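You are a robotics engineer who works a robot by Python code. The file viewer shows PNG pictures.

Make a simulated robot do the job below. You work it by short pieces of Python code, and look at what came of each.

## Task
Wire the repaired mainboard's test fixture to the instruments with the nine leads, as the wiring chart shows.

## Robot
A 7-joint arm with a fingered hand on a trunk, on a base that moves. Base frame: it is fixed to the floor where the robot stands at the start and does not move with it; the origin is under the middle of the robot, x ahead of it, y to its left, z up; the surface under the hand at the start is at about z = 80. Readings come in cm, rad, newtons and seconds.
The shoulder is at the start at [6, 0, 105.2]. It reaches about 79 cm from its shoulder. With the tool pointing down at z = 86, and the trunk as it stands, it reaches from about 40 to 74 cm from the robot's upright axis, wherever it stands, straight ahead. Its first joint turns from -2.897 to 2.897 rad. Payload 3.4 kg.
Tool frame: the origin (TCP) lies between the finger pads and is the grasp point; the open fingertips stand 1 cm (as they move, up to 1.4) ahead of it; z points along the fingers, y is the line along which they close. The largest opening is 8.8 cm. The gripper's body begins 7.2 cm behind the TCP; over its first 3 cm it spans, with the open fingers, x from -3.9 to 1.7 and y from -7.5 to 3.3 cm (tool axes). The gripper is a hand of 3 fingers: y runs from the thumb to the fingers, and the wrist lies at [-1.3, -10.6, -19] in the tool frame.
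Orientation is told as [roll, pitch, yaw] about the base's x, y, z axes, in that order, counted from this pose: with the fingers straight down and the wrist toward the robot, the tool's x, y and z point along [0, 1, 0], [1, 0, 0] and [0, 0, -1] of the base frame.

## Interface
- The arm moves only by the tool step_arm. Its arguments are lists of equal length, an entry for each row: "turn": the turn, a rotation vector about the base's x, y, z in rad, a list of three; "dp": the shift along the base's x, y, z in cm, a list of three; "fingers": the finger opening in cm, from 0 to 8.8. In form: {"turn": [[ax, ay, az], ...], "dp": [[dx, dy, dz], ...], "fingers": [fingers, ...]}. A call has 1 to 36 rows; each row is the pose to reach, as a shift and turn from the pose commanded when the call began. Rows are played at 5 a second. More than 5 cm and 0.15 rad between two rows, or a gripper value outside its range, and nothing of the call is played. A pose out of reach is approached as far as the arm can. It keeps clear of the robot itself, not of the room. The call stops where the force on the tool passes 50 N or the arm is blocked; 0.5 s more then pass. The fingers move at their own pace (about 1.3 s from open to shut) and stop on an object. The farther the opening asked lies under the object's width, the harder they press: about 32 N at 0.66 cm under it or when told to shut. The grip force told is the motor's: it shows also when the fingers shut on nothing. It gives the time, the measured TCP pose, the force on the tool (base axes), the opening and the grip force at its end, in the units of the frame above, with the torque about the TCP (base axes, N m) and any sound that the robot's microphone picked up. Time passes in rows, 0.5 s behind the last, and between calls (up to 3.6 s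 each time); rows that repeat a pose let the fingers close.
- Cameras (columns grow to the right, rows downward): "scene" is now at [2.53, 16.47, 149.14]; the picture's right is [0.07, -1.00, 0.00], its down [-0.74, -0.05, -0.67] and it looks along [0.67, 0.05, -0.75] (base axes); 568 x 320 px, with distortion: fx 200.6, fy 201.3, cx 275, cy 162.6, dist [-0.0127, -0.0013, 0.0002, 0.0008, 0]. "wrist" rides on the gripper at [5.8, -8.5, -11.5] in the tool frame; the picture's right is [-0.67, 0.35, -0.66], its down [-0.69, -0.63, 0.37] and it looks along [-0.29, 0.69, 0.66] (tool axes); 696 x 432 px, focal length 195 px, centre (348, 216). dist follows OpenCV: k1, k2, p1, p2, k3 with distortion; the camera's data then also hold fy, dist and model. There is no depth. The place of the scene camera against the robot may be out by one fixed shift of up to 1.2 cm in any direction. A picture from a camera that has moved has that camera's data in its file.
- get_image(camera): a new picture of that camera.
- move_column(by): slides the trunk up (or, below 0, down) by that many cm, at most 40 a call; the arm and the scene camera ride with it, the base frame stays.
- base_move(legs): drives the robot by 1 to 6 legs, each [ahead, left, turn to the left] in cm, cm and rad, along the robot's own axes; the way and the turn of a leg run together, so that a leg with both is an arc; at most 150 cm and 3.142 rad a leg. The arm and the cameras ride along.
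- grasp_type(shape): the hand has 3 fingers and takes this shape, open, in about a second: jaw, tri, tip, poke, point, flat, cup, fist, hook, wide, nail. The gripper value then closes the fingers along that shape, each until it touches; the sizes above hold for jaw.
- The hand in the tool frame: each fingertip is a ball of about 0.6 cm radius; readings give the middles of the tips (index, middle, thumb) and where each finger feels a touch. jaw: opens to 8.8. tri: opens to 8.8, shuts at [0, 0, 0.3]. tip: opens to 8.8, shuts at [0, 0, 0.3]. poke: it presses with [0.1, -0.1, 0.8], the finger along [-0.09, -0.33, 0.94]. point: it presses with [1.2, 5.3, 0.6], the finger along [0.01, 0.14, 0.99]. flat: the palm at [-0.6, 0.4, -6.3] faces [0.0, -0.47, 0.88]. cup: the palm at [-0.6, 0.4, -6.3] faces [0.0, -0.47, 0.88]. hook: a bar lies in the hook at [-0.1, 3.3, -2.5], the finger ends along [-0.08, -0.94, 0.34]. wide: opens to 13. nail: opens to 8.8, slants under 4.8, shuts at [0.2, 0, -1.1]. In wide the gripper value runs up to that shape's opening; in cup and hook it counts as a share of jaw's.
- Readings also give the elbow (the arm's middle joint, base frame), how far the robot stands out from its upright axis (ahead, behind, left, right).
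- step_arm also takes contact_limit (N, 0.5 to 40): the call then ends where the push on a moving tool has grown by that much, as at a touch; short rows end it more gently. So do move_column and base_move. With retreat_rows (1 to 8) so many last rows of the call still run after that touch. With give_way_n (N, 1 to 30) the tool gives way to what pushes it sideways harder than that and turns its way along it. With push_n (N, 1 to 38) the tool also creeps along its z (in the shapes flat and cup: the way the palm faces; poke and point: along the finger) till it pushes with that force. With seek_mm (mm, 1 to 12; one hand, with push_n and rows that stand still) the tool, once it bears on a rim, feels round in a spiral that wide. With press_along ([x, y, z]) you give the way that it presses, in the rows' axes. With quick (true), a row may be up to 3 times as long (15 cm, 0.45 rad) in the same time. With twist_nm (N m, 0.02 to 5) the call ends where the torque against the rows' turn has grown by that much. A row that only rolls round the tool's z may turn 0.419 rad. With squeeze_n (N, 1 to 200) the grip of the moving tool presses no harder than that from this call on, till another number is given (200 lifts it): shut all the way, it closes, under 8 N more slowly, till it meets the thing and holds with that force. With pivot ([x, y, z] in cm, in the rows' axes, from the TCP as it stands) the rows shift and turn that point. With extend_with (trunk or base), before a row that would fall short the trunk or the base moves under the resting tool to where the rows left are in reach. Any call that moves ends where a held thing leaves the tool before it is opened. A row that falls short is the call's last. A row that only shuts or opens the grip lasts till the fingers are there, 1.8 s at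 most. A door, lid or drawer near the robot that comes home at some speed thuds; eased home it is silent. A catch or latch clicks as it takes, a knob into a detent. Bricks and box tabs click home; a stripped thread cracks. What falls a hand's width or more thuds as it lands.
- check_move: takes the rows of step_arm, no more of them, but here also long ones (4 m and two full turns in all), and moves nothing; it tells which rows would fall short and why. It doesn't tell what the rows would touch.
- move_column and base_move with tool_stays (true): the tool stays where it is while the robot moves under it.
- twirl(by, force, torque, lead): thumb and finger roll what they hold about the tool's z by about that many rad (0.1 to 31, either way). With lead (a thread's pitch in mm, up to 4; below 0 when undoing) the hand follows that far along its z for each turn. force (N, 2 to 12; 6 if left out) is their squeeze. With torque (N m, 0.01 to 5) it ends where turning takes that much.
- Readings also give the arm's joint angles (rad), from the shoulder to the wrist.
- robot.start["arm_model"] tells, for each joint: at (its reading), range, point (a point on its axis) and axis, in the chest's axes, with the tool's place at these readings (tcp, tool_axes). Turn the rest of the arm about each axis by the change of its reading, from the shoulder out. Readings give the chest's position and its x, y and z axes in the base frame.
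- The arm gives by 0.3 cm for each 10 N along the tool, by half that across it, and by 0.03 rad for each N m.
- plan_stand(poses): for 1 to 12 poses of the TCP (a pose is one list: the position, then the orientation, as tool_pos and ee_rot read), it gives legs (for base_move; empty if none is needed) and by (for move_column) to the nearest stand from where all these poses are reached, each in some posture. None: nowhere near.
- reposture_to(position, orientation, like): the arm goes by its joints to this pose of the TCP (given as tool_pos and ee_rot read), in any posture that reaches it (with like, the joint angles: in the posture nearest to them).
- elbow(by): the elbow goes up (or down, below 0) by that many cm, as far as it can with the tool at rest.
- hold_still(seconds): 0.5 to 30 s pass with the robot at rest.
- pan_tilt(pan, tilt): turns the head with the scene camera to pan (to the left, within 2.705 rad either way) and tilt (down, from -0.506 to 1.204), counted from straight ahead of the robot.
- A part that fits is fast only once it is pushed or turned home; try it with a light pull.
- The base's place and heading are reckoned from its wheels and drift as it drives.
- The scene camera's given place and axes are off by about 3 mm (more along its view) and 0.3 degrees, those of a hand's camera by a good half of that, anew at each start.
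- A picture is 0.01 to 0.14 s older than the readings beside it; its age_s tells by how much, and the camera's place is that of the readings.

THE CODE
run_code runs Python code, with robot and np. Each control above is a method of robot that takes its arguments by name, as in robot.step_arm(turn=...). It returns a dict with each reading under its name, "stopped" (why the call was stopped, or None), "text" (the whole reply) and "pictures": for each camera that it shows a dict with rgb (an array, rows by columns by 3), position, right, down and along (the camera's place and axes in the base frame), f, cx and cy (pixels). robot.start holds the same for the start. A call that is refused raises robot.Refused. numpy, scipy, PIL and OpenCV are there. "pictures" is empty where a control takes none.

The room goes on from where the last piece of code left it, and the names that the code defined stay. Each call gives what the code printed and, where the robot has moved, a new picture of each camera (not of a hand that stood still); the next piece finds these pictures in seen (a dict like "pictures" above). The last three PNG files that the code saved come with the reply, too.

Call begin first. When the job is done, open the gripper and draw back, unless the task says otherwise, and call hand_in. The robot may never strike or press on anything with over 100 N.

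Request:
begin()

```text
The code runs in /workdir/runs/start0.
t: 0.0
tool_pos: [40.07, -5.59, 114.59]
ee_rot: [-0.001, 0.002, 0.001]
contact_force: [-0.2, -0.2, 0.8]
ft_torque: [0.06, -0.02, -0.03]
gripper_width: 8.75
gripper_force: 0.0
shape: jaw
fingertips: [[0.53, 4.97, 0.12], [-0.83, 4.96, 0.26], [0.01, -5.02, 0.12]]
joint angles: [0.073, -0.387, -0.159, 1.967, 0.105, 0.93, -0.274]
elbow: [-0.67, -0.04, 130.75]
trunk travel left (down, up): [-52.5, 6.5]
robot x, y, heading: [-0.19, 0.03, 0.0]
stands out: [46.5, 24.5, 23.9, 23.7]
chest position: [-0.17, 0.08, 105.2]
chest axes: [[1.0, 0.0, 0.0007], [0.0, 1.0, -0.0005], [-0.0007, 0.0005, 1.0]]
head pan, tilt: [0.07, 0.841]
at 0 s; pictures: scene, wrist
```

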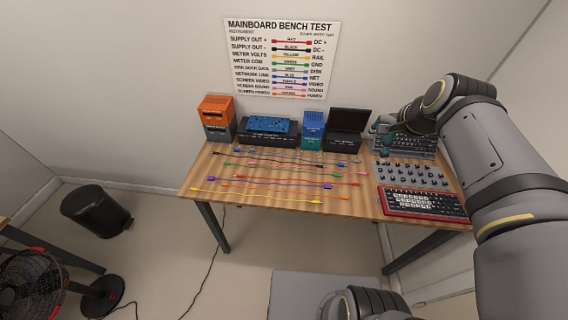

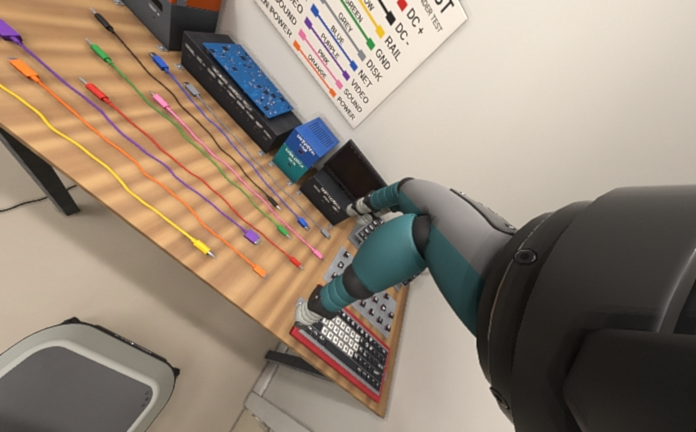

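```python
import cv2, json
from PIL import Image
print(robot.start.keys())
for k,v in robot.start.items():
    if k not in ('pictures','text'): print(k, v)
for c,p in robot.start['pictures'].items():
    print(c, {k:(v if k!='rgb' else v.shape) for k,v in p.items()})
im=robot.start['pictures']['scene']['rgb']
Image.fromarray(im[0:240,160:480]).resize((1280,960),Image.LANCZOS).save('a.png')
Image.fromarray(robot.start['pictures']['wrist']['rgb']).resize((1392,864),Image.LANCZOS).save('b.png')
print([m for m in dir(robot) if not m.startswith('_')])
```

```text
dict_keys(['stopped', 'text', 't', 'tool_pos', 'ee_rot', 'contact_force', 'ft_torque', 'gripper_width', 'gripper_force', 'shape', 'fingertips', 'joint angles', 'elbow', 'trunk travel left (down, up)', 'robot x, y, heading', 'stands out', 'chest position', 'chest axes', 'head pan, tilt', 'pictures', 'arm_model'])
stopped None
t 0.0
tool_pos [40.07, -5.59, 114.59]
ee_rot [-0.001, 0.002, 0.001]
contact_force [-0.2, -0.2, 0.8]
ft_torque [0.06, -0.02, -0.03]
gripper_width 8.75
gripper_force 0.0
shape jaw
fingertips [[0.53, 4.97, 0.12], [-0.83, 4.96, 0.26], [0.01, -5.02, 0.12]]
joint angles [0.073, -0.387, -0.159, 1.967, 0.105, 0.93, -0.274]
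elbow [-0.67, -0.04, 130.75]
trunk travel left (down, up) [-52.5, 6.5]
robot x, y, heading [-0.19, 0.03, 0.0]
stands out [46.5, 24.5, 23.9, 23.7]
chest position [-0.17, 0.08, 105.2]
chest axes [[1.0, 0.0, 0.0007], [0.0, 1.0, -0.0005], [-0.0007, 0.0005, 1.0]]
head pan, tilt [0.07, 0.841]
arm_model {'at': [0.07295, -0.38816, -0.15882, 1.96751, 0.1042, 0.93026, -0.27471], 'range': [[-2.86234, 2.86234], [-1.46608, 2.05949], [-2.56563, 2.56563], [0.03491, 2.56563], [-2.86234, 2.86234], [-2.00713, 2.00713], [-3.00197, 3.00197]], 'point': [[6.06, -0.04, -15.32], [6.07, -0.05, 0.03], [3.13, 0.16, 7.26], [-0.65, -0.11, 25.42], [9.05, -2.48, 28.7], [29.66, -7.08, 28.41], [33.87, -7.07, 22.82]], 'axis': [[-0.0007, 0.0005, -1.0], [0.0728, 0.9973, 0.0004], [-0.3768, 0.0271, 0.9259], [0.2179, 0.9741, 0.0601], [0.976, -0.2175, -0.0137], [0.2167, 0.9624, 0.1635], [0.6012, 0.0004, -0.7991]], 'slides': [False, False, False, False, False, False, False], 'tcp': [40.24, -5.8, 9.42], 'tool_axes': [[0.0, 1.0, 0.0005], [1.0, 0.0, -0.0008], [-0.0008, 0.0005, -1.0]]}
scene {'position': array([  2.53,  16.47, 149.14]), 'right': array([ 6.910e-02, -9.976e-01,  5.000e-04]), 'down': array([-0.7436, -0.0519, -0.6666]), 'along': array([ 0.665 ,  0.0457, -0.7454]), 'f': 200.6, 'cx': 275.0, 'cy': 162.6, 'fy': 201.3, 'dist': array([-0.0127, -0.0013,  0.0002,  0.0008,  0.    ]), 'model': 'radial', 'age_s': 0.042, 'rgb': (320, 568, 3)}
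wrist {'position': array([3.1560e+01, 1.2000e-01, 1.2623e+02]), 'right': array([ 0.3479, -0.6704,  0.6553]), 'down': array([-0.6294, -0.6851, -0.3666]), 'along': array([ 0.6948, -0.2849, -0.6605]), 'f': 195.2, 'cx': 348.0, 'cy': 216.0, 'age_s': 0.042, 'rgb': (432, 696, 3)}
['Refused', 'start']
at 0 s; pictures: a.png, b.png
```

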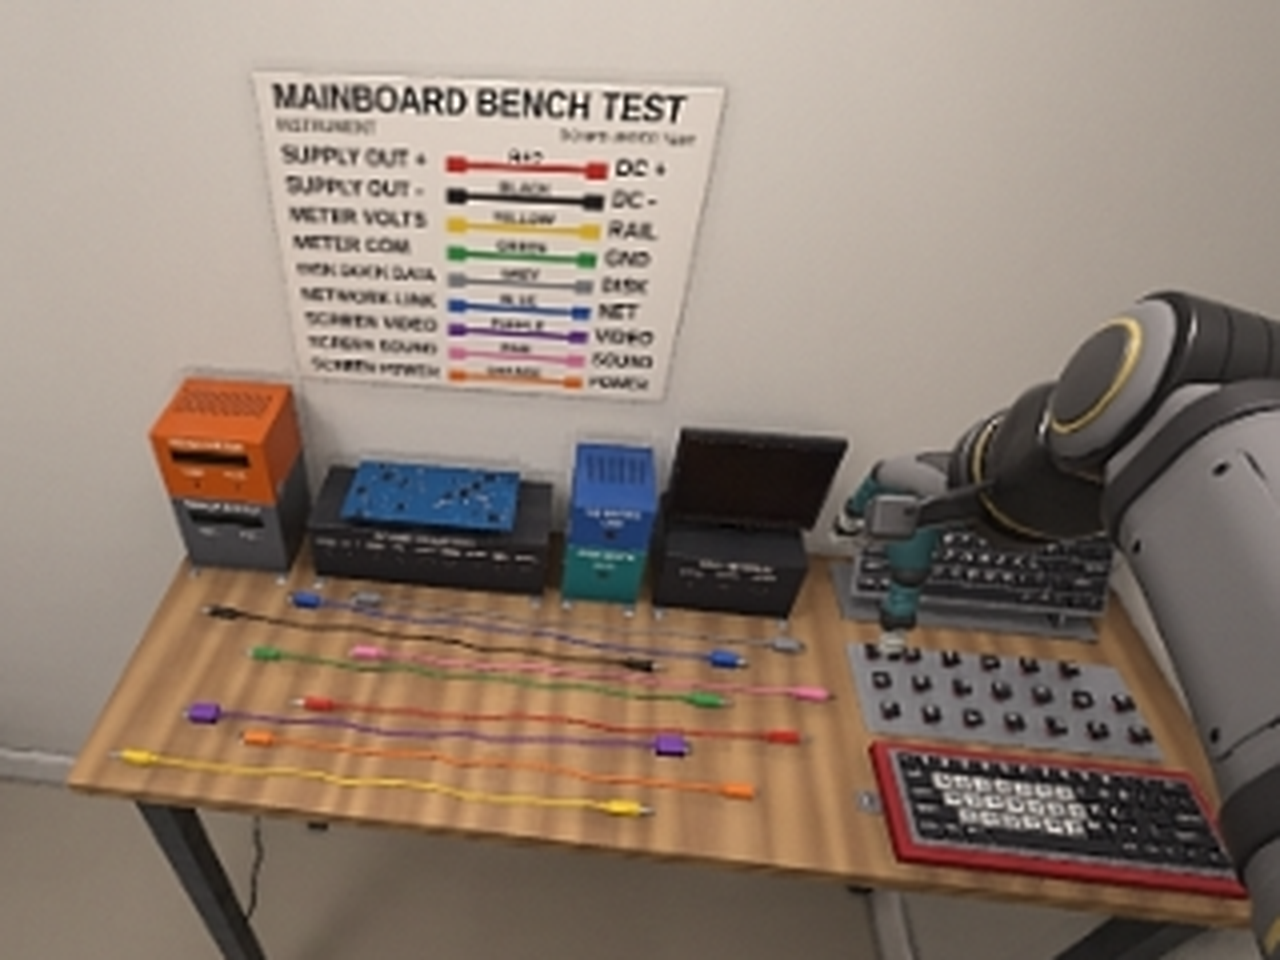

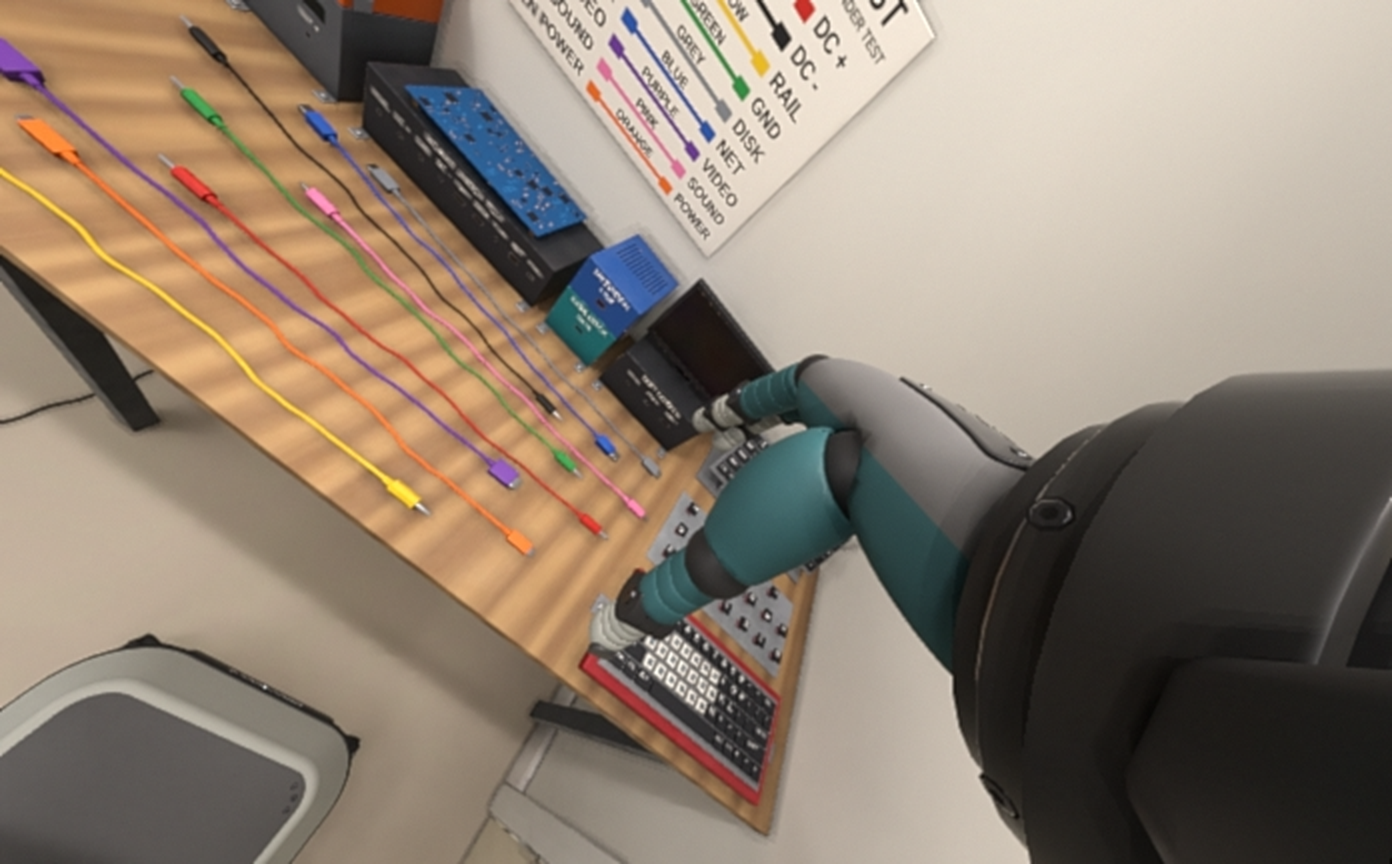

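```python
import numpy as np
from scipy.spatial.transform import Rotation as Rot
np.set_printoptions(precision=3,suppress=True,linewidth=160)
def ray(p,u,v):
    if 'dist' in p:
        K=np.array([[p['f'],0,p['cx']],[0,p.get('fy',p['f']),p['cy']],[0,0,1]])
        x,y=cv2.undistortPoints(np.array([[[u,v]]],float),K,np.array(p['dist']))[0,0]
    else:
        x=(u-p['cx'])/p['f']; y=(v-p['cy'])/p['f']
    d=np.array(p['along'])+x*np.array(p['right'])+y*np.array(p['down'])
    return np.array(p['position']),d/np.linalg.norm(d)
def onplane(p,u,v,val,ax=2):
    o,d=ray(p,u,v); return o+d*(val-o[ax])/d[ax]
def proj(p,P):
    P=np.atleast_2d(np.array(P,float))-p['position']
    c=np.stack([P@p['right'],P@p['down'],P@p['along']],1)
    if 'dist' in p:
        K=np.array([[p['f'],0,p['cx']],[0,p.get('fy',p['f']),p['cy']],[0,0,1]])
        return cv2.projectPoints(c,np.zeros(3),np.zeros(3),K,np.array(p['dist']))[0][:,0]
    return np.stack([p['cx']+p['f']*c[:,0]/c[:,2],p['cy']+p['f']*c[:,1]/c[:,2]],1)
def tri(obs):
    A=np.zeros((3,3));b=np.zeros(3);R=[]
    for p,u,v in obs:
        o,d=ray(p,u,v);M=np.eye(3)-np.outer(d,d);A+=M;b+=M@o;R.append((o,M))
    X=np.linalg.solve(A,b)
    return X,[float(np.linalg.norm(M@(X-o))) for o,M in R]
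S=robot.start['pictures']['scene'];W=robot.start['pictures']['wrist']
sa=lambda u,v:(S,160+(u+.5)/4-.5,(v+.5)/4-.5)
wb=lambda u,v:(W,(u+.5)/2-.5,(v+.5)/2-.5)
for n,a,b in [('yelR',(625,807),(403,492)),('orR',(738,792),(519,542)),('purR',(670,745),(503,472)),('redL',(318,704),(192,183)),('blueL',(306,600),(319,123)),('greyR',(787,645),(650,465)),('fixTL',(308,526),(367,63)),('chartBR',(665,400),(708,256)),('blueTop',(577,445),(638,236))]:
    print(n,tri([sa(*a),wb(*b)]))
for n,a in [('tblFL',(70,786)),('tblFR',(1245,925)),('supBL',(190,568)),('supBR',(290,572)),('fixBL',(316,575)),('fixBR',(545,595)),('dockBL',(563,598)),('dockBR',(640,603)),('scrBL',(655,605)),('scrBR',(790,617))]:
    print(n,onplane(*sa(*a),80))
```

```text
yelR (array([43.428,  3.982, 82.864]), [0.33099780728701966, 0.3309978072870148])
orR (array([46.521, -7.368, 81.652]), [0.3010268166531101, 0.3010268166531176])
purR (array([50.721, -1.   , 83.062]), [0.27104413152508683, 0.2710441315250849])
redL (array([53.826, 35.222, 82.319]), [0.06638638767494691, 0.06638638767494899])
blueL (array([68.72 , 39.42 , 82.703]), [0.02119974791235785, 0.02119974791236373])
greyR (array([ 62.449, -13.806,  86.216]), [0.45292385046168837, 0.45292385046167827])
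fixTL (array([73.362, 39.063, 89.957]), [0.049907892368630205, 0.049907892368628366])
chartBR (array([ 80.767,   0.231, 102.943]), [0.34964771828399943, 0.3496477182839815])
blueTop (array([82.863,  8.647, 95.721]), [0.16914251416186213, 0.1691425141618975])
tblFL [43.413 58.904 80.   ]
tblFR [ 36.446 -51.602  80.   ]
supBL [76.098 56.312 80.   ]
supBR [76.231 43.377 80.   ]
fixBL [75.906 39.972 80.   ]
fixBR [74.295 11.079 80.   ]
dockBL [73.921  8.871 80.   ]
dockBR [73.708 -0.512 80.   ]
scrBL [73.488 -2.312 80.   ]
scrBR [ 72.577 -18.374  80.   ]
at 0 s; pictures: none, as the robot has not moved
```

```python
R0=np.array([[0,1,0],[1,0,0],[0,0,-1.]]).T
def Rof(e): return Rot.from_euler('xyz',e).as_matrix()@R0
def eul(R): return Rot.from_matrix(R@R0.T).as_euler('xyz')
Rz=lambda a:Rot.from_euler('z',a,degrees=True).as_matrix()
Ry=lambda a:Rot.from_euler('y',a,degrees=True).as_matrix()
Rx=lambda a:Rot.from_euler('x',a,degrees=True).as_matrix()
last=robot.start
def upd(r):
    global last
    last=r; return r
def pose(r=None):
    r=r or last
    return np.array(r['tool_pos'],float),Rof(r['ee_rot'])
for n,a in [('fan',(100,298)),('fanb',(122,285)),('bin',(120,225)),('leg',(226,250)),('cord',(190,305)),('cord2',(215,255))]:
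    print(n,onplane(S,*a,0))
r=robot.pan_tilt(pan=0.9,tilt=1.15);print(r['text'])
r=robot.get_image(camera='scene');print(r.keys()); print(r['text'])
```

```text
fan [ 14.143 127.877   0.   ]
fanb [ 22.214 117.877   0.   ]
bin [ 61.599 142.903   0.   ]
leg [49.191 55.028  0.   ]
cord [15.255 69.705  0.   ]
cord2 [45.239 62.04   0.   ]
t: 1.6
tool_pos: [40.09, -5.63, 114.58]
ee_rot: [-0.002, 0.0, 0.001]
contact_force: [-0.7, 0.5, -0.3]
ft_torque: [0.02, 0.03, -0.01]
gripper_width: 8.75
gripper_force: 0.0
shape: jaw
fingertips: [[0.53, 4.97, 0.12], [-0.83, 4.96, 0.26], [0.01, -5.02, 0.12]]
joint angles: [0.073, -0.387, -0.159, 1.967, 0.105, 0.929, -0.276]
elbow: [-0.67, -0.04, 130.75]
trunk travel left (down, up): [-52.5, 6.5]
robot x, y, heading: [-0.19, 0.03, 0.0]
stands out: [46.5, 24.5, 26.7, 23.7]
chest position: [-0.17, 0.08, 105.2]
chest axes: [[1.0, 0.0, 0.0007], [0.0, 1.0, -0.0005], [-0.0007, 0.0005, 1.0]]
head pan, tilt: [0.901, 1.15]
dict_keys(['stopped', 'text', 'taken', 'pictures'])
taken
at 2 s; pictures: scene, wrist
```

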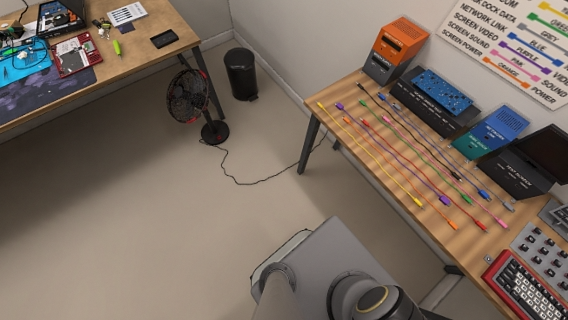

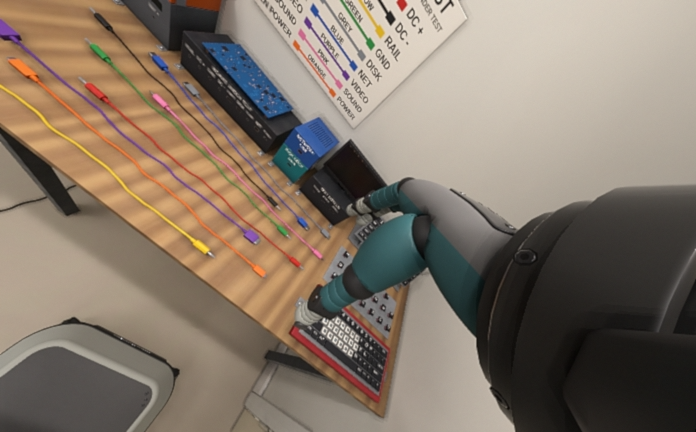

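```python
from scipy.optimize import least_squares
AM=robot.start['arm_model']
q0=np.array(AM['at']);PT=np.array(AM['point']);AX=np.array(AM['axis']);AX/=np.linalg.norm(AX,axis=1)[:,None];RG=np.array(AM['range'])
TA=np.array(AM['tool_axes']).T
def fk(q,chest,pts=False):
    R=np.eye(3);t=np.zeros(3);P=[]
    for i in range(7):
        P.append(R@PT[i]+t+chest)
        Ri=Rot.from_rotvec(AX[i]*(q[i]-q0[i])).as_matrix()
        t=t+R@(PT[i]-Ri@PT[i]);R=R@Ri
    p=R@np.array(AM['tcp'])+t+chest
    return (p,R@TA,np.array(P)) if pts else (p,R@TA)
def ik(p,R,chest,qi):
    def f(q):
        pp,RR=fk(q,chest)
        return np.r_[pp-p,20*Rot.from_matrix(RR@R.T).as_rotvec(),0.05*(q-qi)]
    s=least_squares(f,np.clip(qi,RG[:,0]+.06,RG[:,1]-.06),bounds=(RG[:,0]+.05,RG[:,1]-.05),max_nfev=60)
    return s.x,np.linalg.norm(s.fun[:6])
def RA(th): return Ry(-th)@Rz(90)@R0   # plug axis +x, thumb on the right
def RB(th): return Ry(-th)@Rz(-90)@R0  # plug axis +x, thumb on the left
print(RA(30),RB(30))
for chest in [np.array([0,20,105.2]),np.array([6,20,105.2]),np.array([6,20,111])]:
    print('chest',chest)
    for n,p,R in [('A sup',(70,50,85),RA(25)),('B sup',(70,50,85),RB(25)),('A met',(70,50,94),RA(25)),('B met',(70,50,94),RB(25)),('A fix',(70,25,85),RA(25)),('B fix',(70,25,85),RB(25)),('A scr',(70,-14,85),RA(25)),('B scr',(70,-14,85),RB(25)),
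       ('yelL',(46,52,81),Rz(90)@RB(25)),('yelR',(44,3,81),Rz(-90)@RA(25)),('greyR',(68,-16,81),Rz(-90)@RA(25)),('blkL',(68,50,81),Rz(90)@RB(25))]:
        q,e=ik(np.array(p),R,chest,q0);P=fk(q,chest,True)[2]
        print(n,q.round(2),round(e,2),P[3].round(0),P[5].round(0))
```

```text
[[-0.866  0.     0.5  ]
 [ 0.     1.     0.   ]
 [-0.5    0.    -0.866]] [[ 0.866  0.     0.5  ]
 [ 0.    -1.     0.   ]
 [ 0.5    0.    -0.866]]
chest [  0.   20.  105.2]
A sup [-0.29  1.5   0.32  0.24  0.3   0.81 -1.63] 2.07 [ 31.  29. 104.] [ 60.  39. 102.]
B sup [-0.63  1.51 -0.05  0.24  2.42 -1.25 -0.69] 7.41 [ 27.  35. 103.] [ 53.  54. 101.]
A met [-0.29  1.35  0.31  0.24  0.26  0.93 -1.53] 2.21 [ 31.  28. 108.] [ 60.  39. 111.]
B met [-0.65  1.37 -0.13  0.24  2.49 -1.35 -0.79] 7.42 [ 27.  35. 107.] [ 52.  54. 109.]
A fix [ 0.17  1.42  0.34  0.38  0.41  1.1  -2.03] 0.0 [ 32.  17. 106.] [ 63.  14. 103.]
B fix [-0.12  1.42  0.66  0.49  1.69 -1.33 -0.81] 0.0 [ 32.  25. 106.] [ 61.  36. 102.]
A scr [ 0.73  1.51  0.63  0.24  0.14  1.16 -2.43] 10.2 [ 27.   4. 104.] [ 52. -15. 102.]
B scr [ 0.34  1.53 -0.58  0.24  0.03  0.77  1.52] 1.64 [ 30.  10. 103.] [ 59.  -3. 101.]
yelL [-0.53  0.69  0.15  1.95  0.56 -0.3   0.15] 0.0 [ 22.  30. 123.] [35. 43. 98.]
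yelR [ 0.07  0.5  -0.29  2.3   0.07 -0.39 -0.5 ] 0.0 [ 21.  18. 126.] [33. 10. 99.]
greyR [ 0.5   1.56 -0.1   0.24  0.13  0.54 -0.69] 1.45 [ 29.   7. 102.] [56. -8. 98.]
blkL [-0.41  1.32 -0.06  0.71  0.34  0.37  0.29] 0.0 [ 30.  30. 108.] [57. 41. 98.]
chest [  6.   20.  105.2]
A sup [-0.14  1.2   0.51  0.87  0.14  0.58 -1.61] 0.0 [ 37.  25. 112.] [ 63.  39. 103.]
B sup [-0.7   1.5  -0.09  0.24  2.47 -1.41 -0.66] 4.13 [ 32.  37. 104.] [ 56.  57. 102.]
A met [-0.18  1.03  0.42  0.83  0.21  0.74 -1.53] 0.0 [ 35.  26. 116.] [ 63.  39. 112.]
B met [-0.8   1.41 -0.94  0.24  0.16  1.5   2.3 ] 4.2 [ 32.  37. 107.] [ 56.  57. 110.]
A fix [ 0.46  1.07  0.61  1.17  0.28  0.74 -2.11] 0.0 [ 35.  11. 115.] [ 63.  14. 103.]
B fix [-0.15  1.01  0.27  1.18  2.   -1.12 -0.52] 0.0 [ 36.  24. 116.] [ 61.  36. 102.]
A scr [ 0.79  1.5   0.59  0.24  0.16  1.32 -2.46] 6.98 [ 32.   3. 104.] [ 56. -18. 103.]
B scr [ 0.12  1.25 -0.73  0.93  0.27  0.5   1.33] 0.0 [ 37.  15. 111.] [ 61.  -3. 102.]
yelL [-0.59  0.6   0.19  2.15  0.61 -0.43  0.19] 0.0 [ 26.  30. 125.] [35. 43. 98.]
yelR [ 0.19  0.4  -0.25  2.52 -0.   -0.51 -0.52] 0.08 [ 25.  17. 128.] [34. 10. 99.]
greyR [ 0.6   1.19  0.06  0.92  0.02  0.27 -0.77] 0.0 [ 33.   6. 112.] [57. -9. 99.]
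blkL [-0.42  1.04  0.01  1.24  0.46  0.11  0.14] 0.0 [ 34.  30. 115.] [57. 41. 98.]
chest [  6  20 111]
A sup [-0.14  1.34  0.54  0.8   0.11  0.52 -1.67] 0.0 [ 38.  25. 114.] [ 63.  39. 103.]
B sup [-0.7   1.6  -0.07  0.24  2.45 -1.33 -0.6 ] 4.56 [ 32.  36. 107.] [ 56.  56. 102.]
A met [-0.15  1.13  0.48  0.88  0.16  0.63 -1.58] 0.0 [ 36.  25. 119.] [ 63.  39. 112.]
B met [-0.81  1.51 -1.05  0.24  0.29  1.44  2.34] 4.05 [ 32.  37. 111.] [ 56.  57. 110.]
A fix [ 0.47  1.23  0.66  1.13  0.2   0.67 -2.15] 0.0 [ 36.  10. 117.] [ 63.  14. 103.]
B fix [-0.2   1.15  0.19  1.12  2.   -1.04 -0.45] 0.0 [ 37.  26. 119.] [ 61.  36. 102.]
A scr [ 0.81  1.62  0.84  0.24 -0.1   1.24 -2.49] 7.33 [ 32.   3. 108.] [ 55. -17. 103.]
B scr [ 0.13  1.4  -0.75  0.85  0.31  0.45  1.38] 0.0 [ 38.  14. 113.] [ 61.  -3. 102.]
yelL [-0.55  0.82  0.23  2.07  0.49 -0.56  0.26] 0.0 [ 30.  32. 126.] [35. 43. 98.]
yelR [ 0.18  0.67 -0.23  2.44 -0.01 -0.71 -0.45] 0.0 [ 30.  16. 129.] [33. 10. 99.]
greyR [ 0.6   1.36  0.08  0.81 -0.01  0.22 -0.76] 0.0 [ 34.   5. 113.] [57. -9. 99.]
blkL [-0.38  1.2   0.08  1.15  0.45  0.03  0.08] 0.0 [ 36.  30. 117.] [57. 41. 98.]
at 2 s; pictures: none, as the robot has not moved
```

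```python
def brief(r):
    ks=['t','tool_pos','ee_rot','contact_force','ft_torque','gripper_width','gripper_force','joint angles','robot x, y, heading']
    print(' | '.join(f"{k}:{r.get(k)}" for k in ks), '| STOP:',r.get('stopped'))
    ex=[k for k in r if k not in KNOWN]
    for k in ex: print('   ',k,':',r[k])
KNOWN=set(robot.start.keys())
r=upd(robot.base_move(legs=[[6,20,0]]));print(r['text'])
r=upd(robot.pan_tilt(pan=-0.25,tilt=0.85));brief(r)
```

```text
t: 3.5
tool_pos: [46.14, 14.53, 114.55]
ee_rot: [-0.002, -0.001, -0.005]
contact_force: [0.3, 0.1, -0.9]
ft_torque: [-0.01, -0.04, 0.02]
gripper_width: 8.76
gripper_force: 0.0
shape: jaw
fingertips: [[0.53, 4.97, 0.12], [-0.83, 4.96, 0.26], [0.01, -5.02, 0.12]]
joint angles: [0.073, -0.387, -0.159, 1.969, 0.103, 0.929, -0.274]
elbow: [5.39, 20.3, 130.8]
trunk travel left (down, up): [-52.5, 6.5]
robot x, y, heading: [5.78, 20.5, -0.01]
stands out: [46.5, 26.5, 27.5, 27.5]
chest position: [5.93, 20.34, 105.29]
chest axes: [[1.0, -0.005, 0.0007], [0.005, 1.0, -0.0006], [-0.0006, 0.0006, 1.0]]
head pan, tilt: [0.901, 1.15]
t:5.3 | tool_pos:[46.13, 14.49, 114.55] | ee_rot:[-0.001, -0.001, -0.005] | contact_force:[1.1, -0.2, 0.0] | ft_torque:[0.04, 0.02, 0.02] | gripper_width:8.76 | gripper_force:0.1 | joint angles:[0.073, -0.387, -0.159, 1.969, 0.105, 0.929, -0.276] | robot x, y, heading:[5.78, 20.49, -0.01] | STOP: None
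at 5 s; pictures: scene, wrist
```

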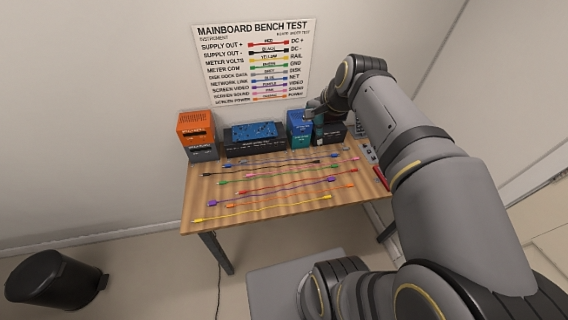

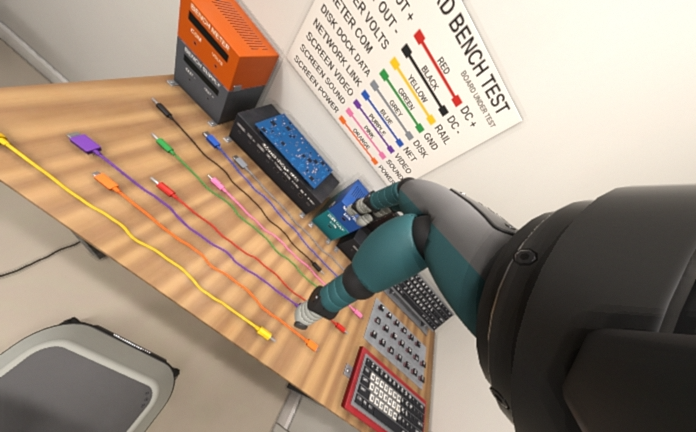

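```python
import pickle,time
def rows_between(p0,Ra,p1,Rb,step=3.0,rstep=0.12):
    rv=Rot.from_matrix(Rb@Ra.T).as_rotvec()
    n=int(max(1,np.ceil(np.linalg.norm(p1-p0)/step),np.ceil(np.linalg.norm(rv)/rstep)))
    return [(p0+(p1-p0)*(i/n),Rot.from_rotvec(rv*i/n).as_matrix()@Ra) for i in range(1,n+1)]
FING=[8.8]
def play(rows,f=None,hold=0,check=False,**kw):
    if f is not None and not check: FING[0]=f
    rows=list(rows)+[rows[-1]]*hold
    r=None
    while rows:
        ch,rows=rows[:36],rows[36:]
        p0,Ra=pose()
        a=dict(turn=[Rot.from_matrix(R@Ra.T).as_rotvec().tolist() for p,R in ch],dp=[(p-p0).tolist() for p,R in ch],fingers=[FING[0]]*len(ch))
        if check: return robot.check_move(**a)
        r=upd(robot.step_arm(**a,**kw))
        if r['stopped']: print('STOPPED:',r['stopped']);break
    return r
def go(p=None,R=None,f=None,step=3.0,rstep=0.12,hold=0,**kw):
    p0,Ra=pose()
    p=p0 if p is None else np.array(p,float);R=Ra if R is None else R
    return play(rows_between(p0,Ra,p,R,step,rstep),f,hold,**kw)
PICS={}
def snap(name,cam='wrist'):
    p=robot.get_image(camera=cam)['pictures'][cam];p['tool']=pose();PICS[name]=p;return p
def rect(p,org,eu,ev,w,h,s,interp=cv2.INTER_CUBIC):
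    U,V=np.meshgrid((np.arange(int(w*s))+.5)/s,(np.arange(int(h*s))+.5)/s)
    P=np.array(org,float)+U[...,None]*np.array(eu,float)+V[...,None]*np.array(ev,float)
    uv=proj(p,P.reshape(-1,3)).reshape(*U.shape,2).astype(np.float32)
    uv[((P-p['position'])@p['along'])<0.5]=-10
    return cv2.remap(p['rgb'],uv[...,0],uv[...,1],interp)
def gam(im,g): return (255*(im/255.)**g).astype(np.uint8)
def ticks(im,a0,b0,w,h,s,st=1):
    # columns: a=a0-u ; rows: b=b0-v
    im=im.copy()
    for a in np.arange(np.ceil((a0-w)/st)*st,a0+1e-6,st):
        u=int((a0-a)*s);cv2.line(im,(u,0),(u,8),(0,255,255),1);cv2.putText(im,f'{a:g}',(u-8,20),0,0.4,(0,255,255),1)
        for b in np.arange(np.ceil((b0-h)/st)*st,b0+1e-6,st): cv2.circle(im,(u,int((b0-b)*s)),1,(0,255,255),-1)
    for b in np.arange(np.ceil((b0-h)/st)*st,b0+1e-6,st):
        v=int((b0-b)*s);cv2.line(im,(0,v),(8,v),(0,255,255),1);cv2.putText(im,f'{b:g}',(10,v+4),0,0.4,(0,255,255),1)
    return im
def panel(p,x,yl,yr,zt,zb,s=40,g=0.6,st=1):
    return ticks(gam(rect(p,(x,yl,zt),(0,-1,0),(0,0,-1),yl-yr,zt-zb,s),g),yl,zt,yl-yr,zt-zb,s,st)
def top(p,z,yl,yr,xf,xn,s=20,g=1,st=2):
    return ticks(gam(rect(p,(xf,yl,z),(0,-1,0),(-1,0,0),yl-yr,xf-xn,s),g),yl,xf,yl-yr,xf-xn,s,st)
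def save(im,n): Image.fromarray(im).save(n)
brief(go((54,22,100),Rz(0)@R0,hold=1));snap('s0')
brief(go((60,30,92),RA(30),hold=1));snap('s1')
save(top(PICS['s0'],80.5,62,-22,80,38,16),'a.png')
save(cv2.resize(gam(PICS['s1']['rgb'],.7),None,fx=2,fy=2,interpolation=cv2.INTER_CUBIC),'b.png')
```

```text
t:7.2 | tool_pos:[54.22, 21.71, 99.97] | ee_rot:[-0.002, 0.001, -0.005] | contact_force:[-0.6, -0.3, 0.1] | ft_torque:[-0.03, 0.04, 0.03] | gripper_width:8.76 | gripper_force:0.1 | joint angles:[0.028, -0.023, 0.04, 2.107, -0.016, 0.412, 0.024] | robot x, y, heading:[5.78, 20.49, -0.01] | STOP: None
    joints allow a turn about the tool's z of : [0.0, 0.0]
t:10.6 | tool_pos:[59.83, 30.23, 92.09] | ee_rot:[-0.523, 0.003, 1.575] | contact_force:[0.6, -0.5, -0.7] | ft_torque:[0.03, 0.01, 0.02] | gripper_width:8.76 | gripper_force:0.1 | joint angles:[0.216, 0.449, 0.237, 1.862, 1.052, 0.658, -2.594] | robot x, y, heading:[5.78, 20.49, -0.01] | STOP: None
    joints allow a turn about the tool's z of : [1.047, -2.443]
at 11 s; pictures: scene, wrist, a.png, b.png
```

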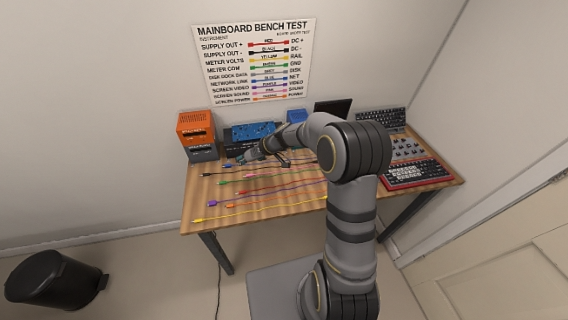

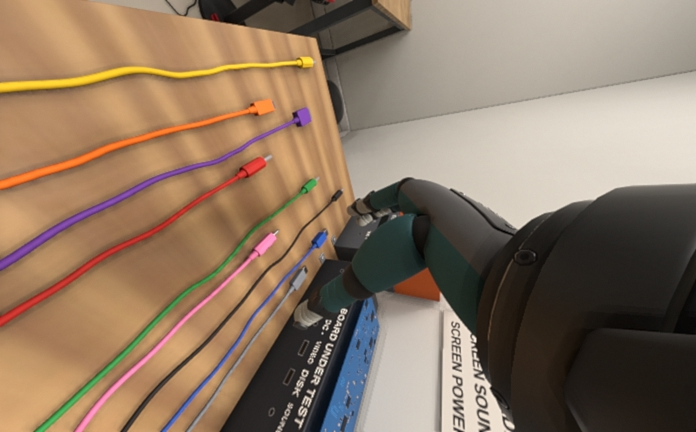

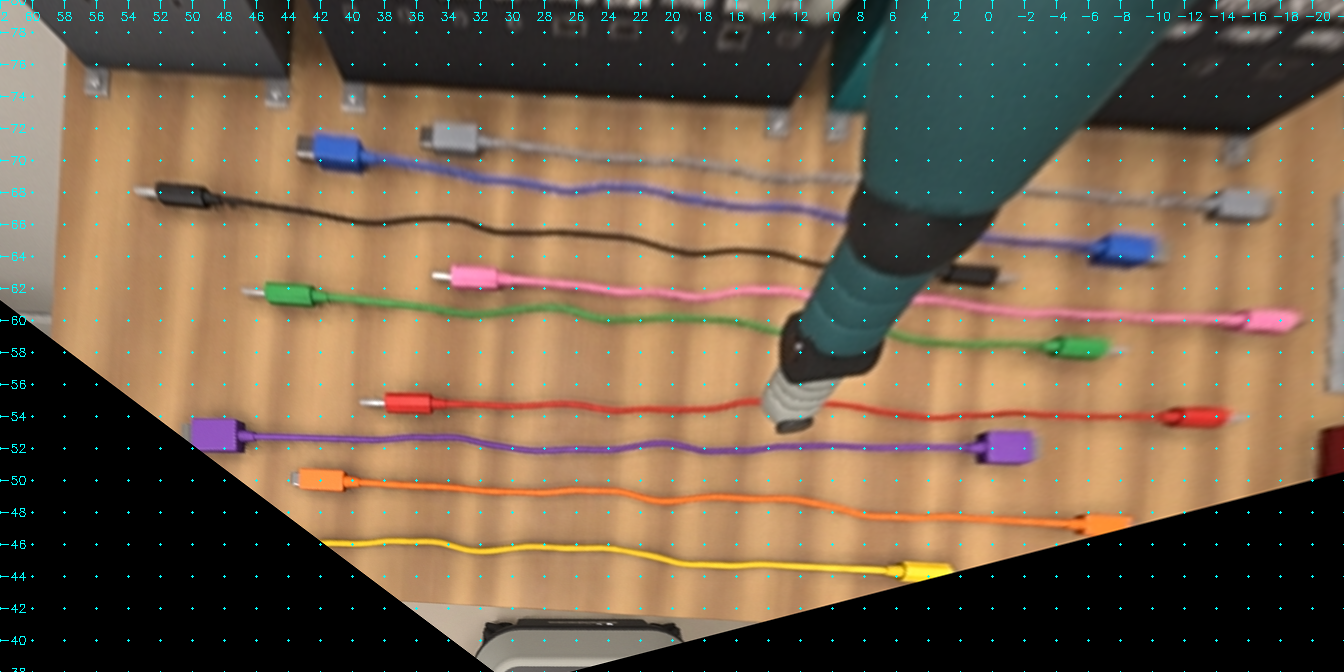

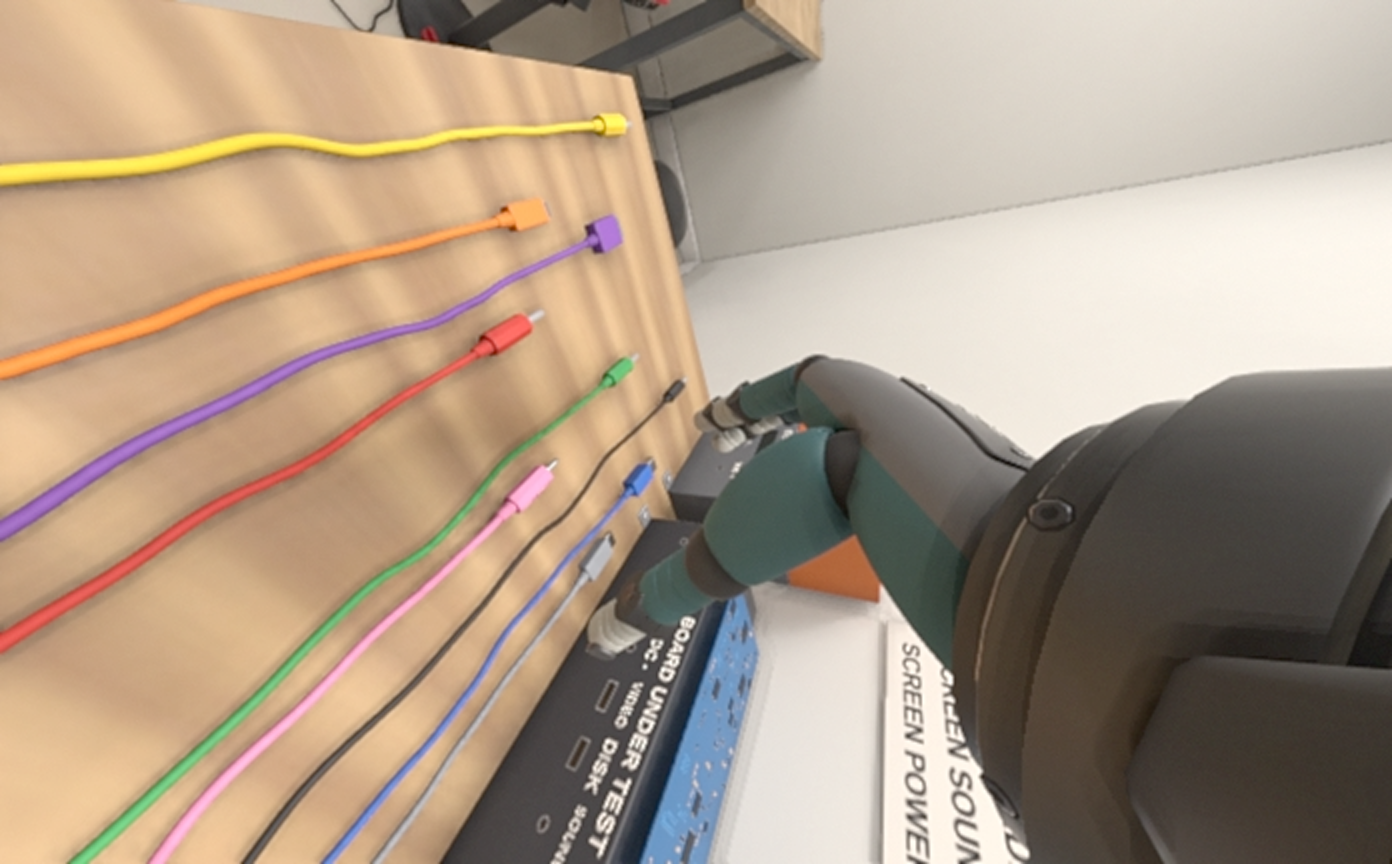

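```python
KNOWN.add("joints allow a turn about the tool's z of ")
KNOWN|= {k for k in last if k.startswith('joints allow')}
RV=Ry(-8)@Rz(-90)@RA(30)
brief(go((60,28,93),RV,f=0.5,hold=1))
xp=lambda y:72.6+0.055*y
for i,y in enumerate([40,32,24,16,8,0,-8]):
    r=go((xp(y)-6.5,y,86.5),RV,hold=1,contact_limit=8);brief(r);snap(f'v{i}')
    if r['stopped']:break
ims=[panel(PICS[f'v{i}'],xp(y),y,y-24,100 if i==0 else 91,79,50,.6) for i,y in [(0,60),(2,44),(4,28)]]
for n,im in zip('abc',ims):save(im,n+'.png')
```

```text
t:14.6 | tool_pos:[59.95, 27.96, 92.92] | ee_rot:[-0.521, -0.139, -0.001] | contact_force:[-0.1, 0.2, 0.3] | ft_torque:[0.03, 0.01, -0.04] | gripper_width:0.35 | gripper_force:0.1 | joint angles:[-1.302, 0.723, -1.061, 1.909, 2.637, -0.33, -2.302] | robot x, y, heading:[5.79, 20.49, -0.01] | STOP: None
t:21.6 | tool_pos:[68.32, 39.87, 86.39] | ee_rot:[-0.521, -0.137, -0.001] | contact_force:[0.1, -0.4, -0.2] | ft_torque:[-0.03, -0.01, -0.02] | gripper_width:0.35 | gripper_force:0.1 | joint angles:[-0.852, 1.07, -0.485, 1.141, 2.466, -0.714, -2.142] | robot x, y, heading:[5.79, 20.49, -0.01] | STOP: None
t:25.2 | tool_pos:[67.87, 32.17, 86.62] | ee_rot:[-0.525, -0.148, -0.001] | contact_force:[-0.1, -0.1, 0.6] | ft_torque:[0.01, -0.03, -0.04] | gripper_width:0.35 | gripper_force:0.0 | joint angles:[-0.841, 0.935, -0.574, 1.449, 2.33, -0.494, -2.039] | robot x, y, heading:[5.79, 20.49, -0.01] | STOP: None
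t:29.0 | tool_pos:[67.45, 23.71, 86.54] | ee_rot:[-0.525, -0.139, 0.001] | contact_force:[-0.7, 0.6, -0.1] | ft_torque:[-0.02, 0.01, 0.0] | gripper_width:0.35 | gripper_force:0.0 | joint angles:[-0.799, 0.887, -0.693, 1.63, 2.232, -0.278, -1.988] | robot x, y, heading:[5.79, 20.49, -0.01] | STOP: None
t:32.7 | tool_pos:[66.95, 16.23, 86.55] | ee_rot:[-0.525, -0.139, -0.001] | contact_force:[-0.5, 0.0, 0.2] | ft_torque:[-0.04, 0.0, -0.03] | gripper_width:0.35 | gripper_force:0.1 | joint angles:[-0.766, 0.909, -0.845, 1.731, 2.166, -0.059, -1.944] | robot x, y, heading:[5.79, 20.49, -0.01] | STOP: None
t:36.5 | tool_pos:[66.59, 7.99, 86.6] | ee_rot:[-0.525, -0.139, -0.001] | contact_force:[-0.5, -0.6, 0.6] | ft_torque:[-0.03, 0.04, -0.02] | gripper_width:0.35 | gripper_force:0.0 | joint angles:[-0.658, 0.993, -0.967, 1.751, 2.236, 0.173, -2.033] | robot x, y, heading:[5.79, 20.49, -0.01] | STOP: None
t:40.8 | tool_pos:[66.01, 0.04, 86.28] | ee_rot:[-0.525, -0.139, -0.001] | contact_force:[-0.1, 0.0, 0.3] | ft_torque:[-0.02, 0.0, 0.03] | gripper_width:0.35 | gripper_force:0.1 | joint angles:[-0.492, 1.066, -1.03, 1.707, 2.218, 0.358, -2.056] | robot x, y, heading:[5.79, 20.49, -0.01] | STOP: None
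t:44.5 | tool_pos:[65.81, -7.83, 86.59] | ee_rot:[-0.524, -0.138, 0.007] | contact_force:[-0.2, 0.1, -0.3] | ft_torque:[0.01, 0.03, 0.03] | gripper_width:0.35 | gripper_force:0.1 | joint angles:[-0.251, 1.1, -1.005, 1.567, 2.131, 0.464, -2.063] | robot x, y, heading:[5.79, 20.49, -0.01] | STOP: None
at 44 s; pictures: scene, wrist, a.png, b.png, c.png
```

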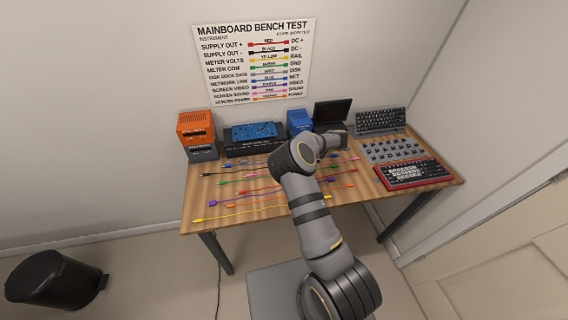

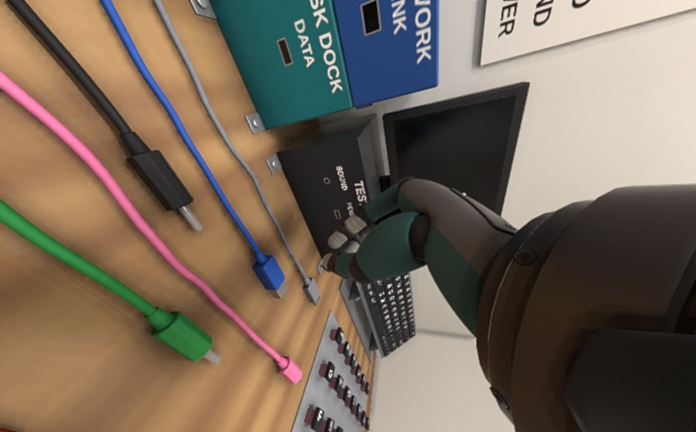

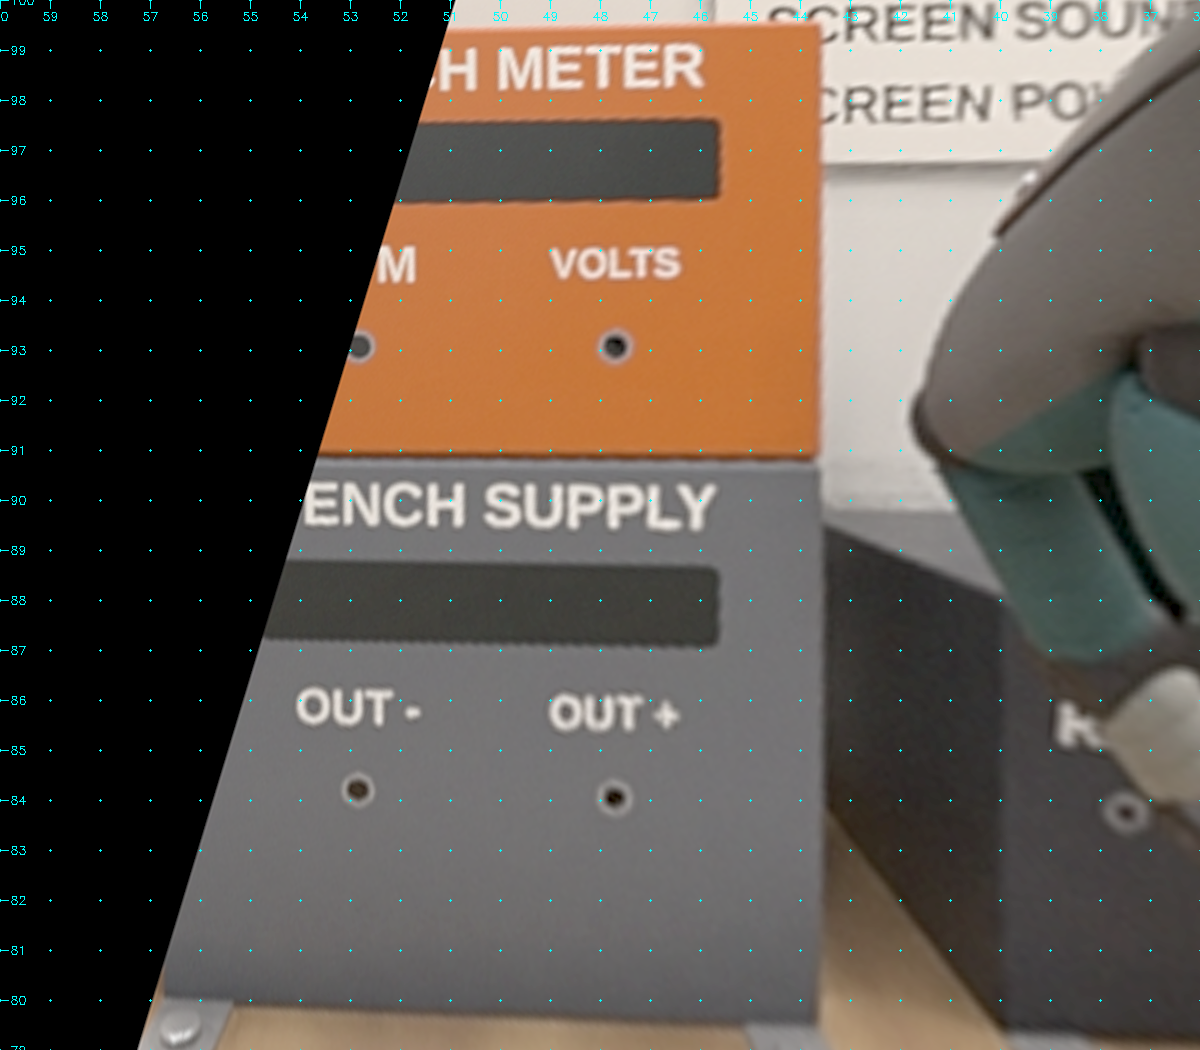

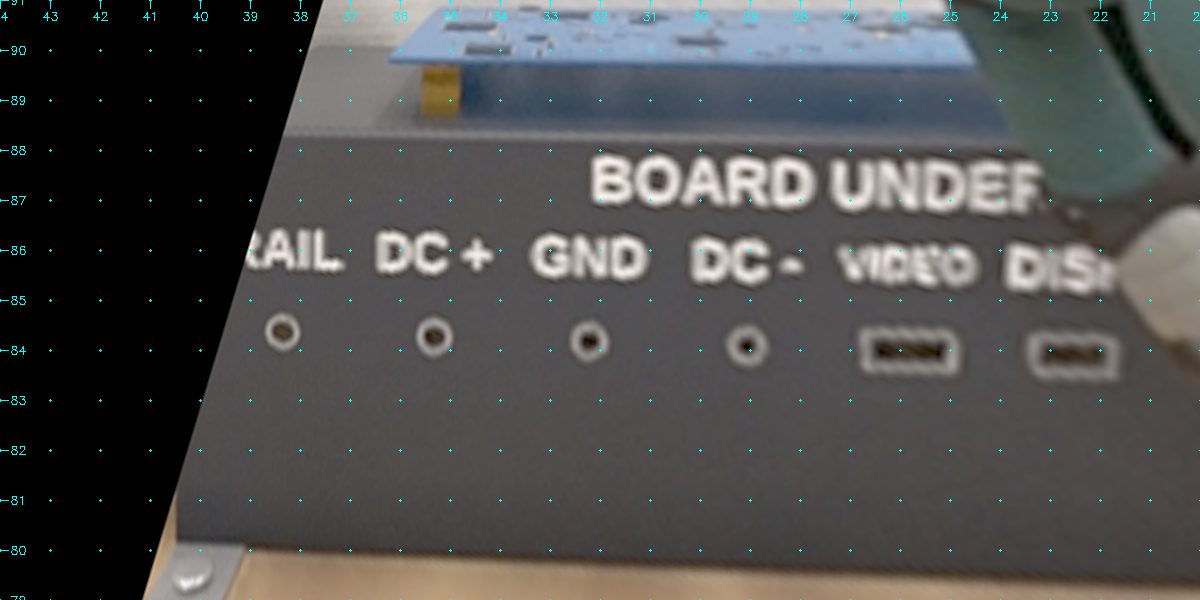

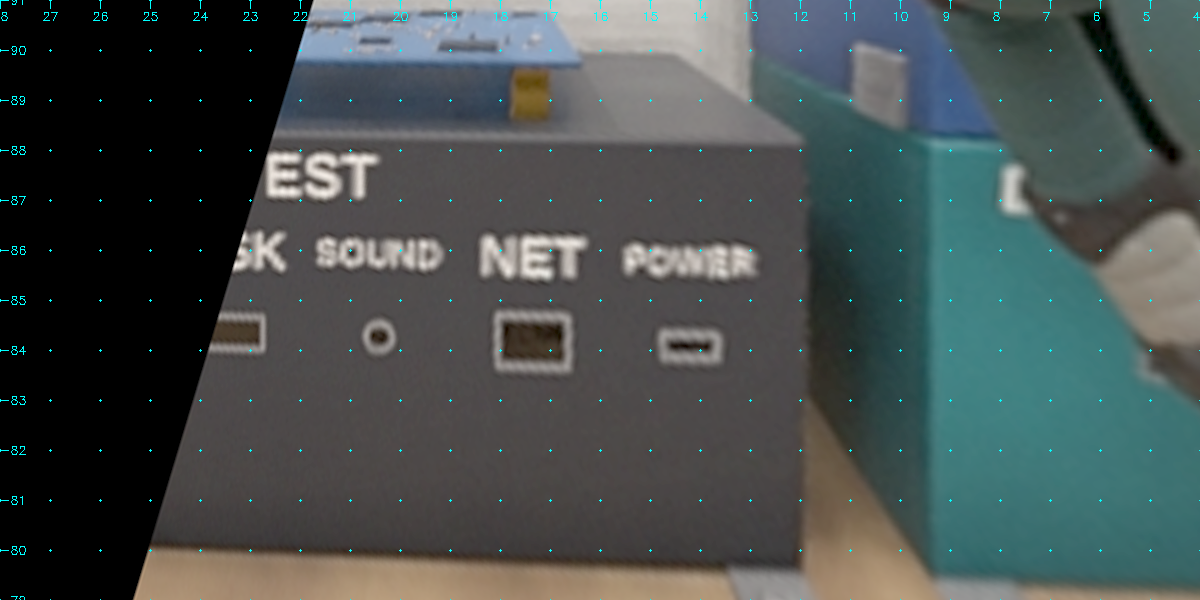

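```python
psi=-3.1
def panel2(p,yl,yr,zt,zb,s=40,g=0.6,dx=0):
    return ticks(gam(rect(p,(xp(yl)+dx,yl,zt),(-0.055,-1,0),(0,0,-1),yl-yr,zt-zb,s),g),yl,zt,yl-yr,zt-zb,s,1)
save(np.vstack([panel2(PICS['v1'],56,26,89,79,45),panel2(PICS['v3'],36,6,89,79,45)]),'a.png')
save(panel2(PICS['v5'],20,-10,98,79,45),'b.png')
save(panel2(PICS['v6'],12,-18,98,79,45),'c.png')
```

```text
at 44 s; pictures: a.png, b.png, c.png
```

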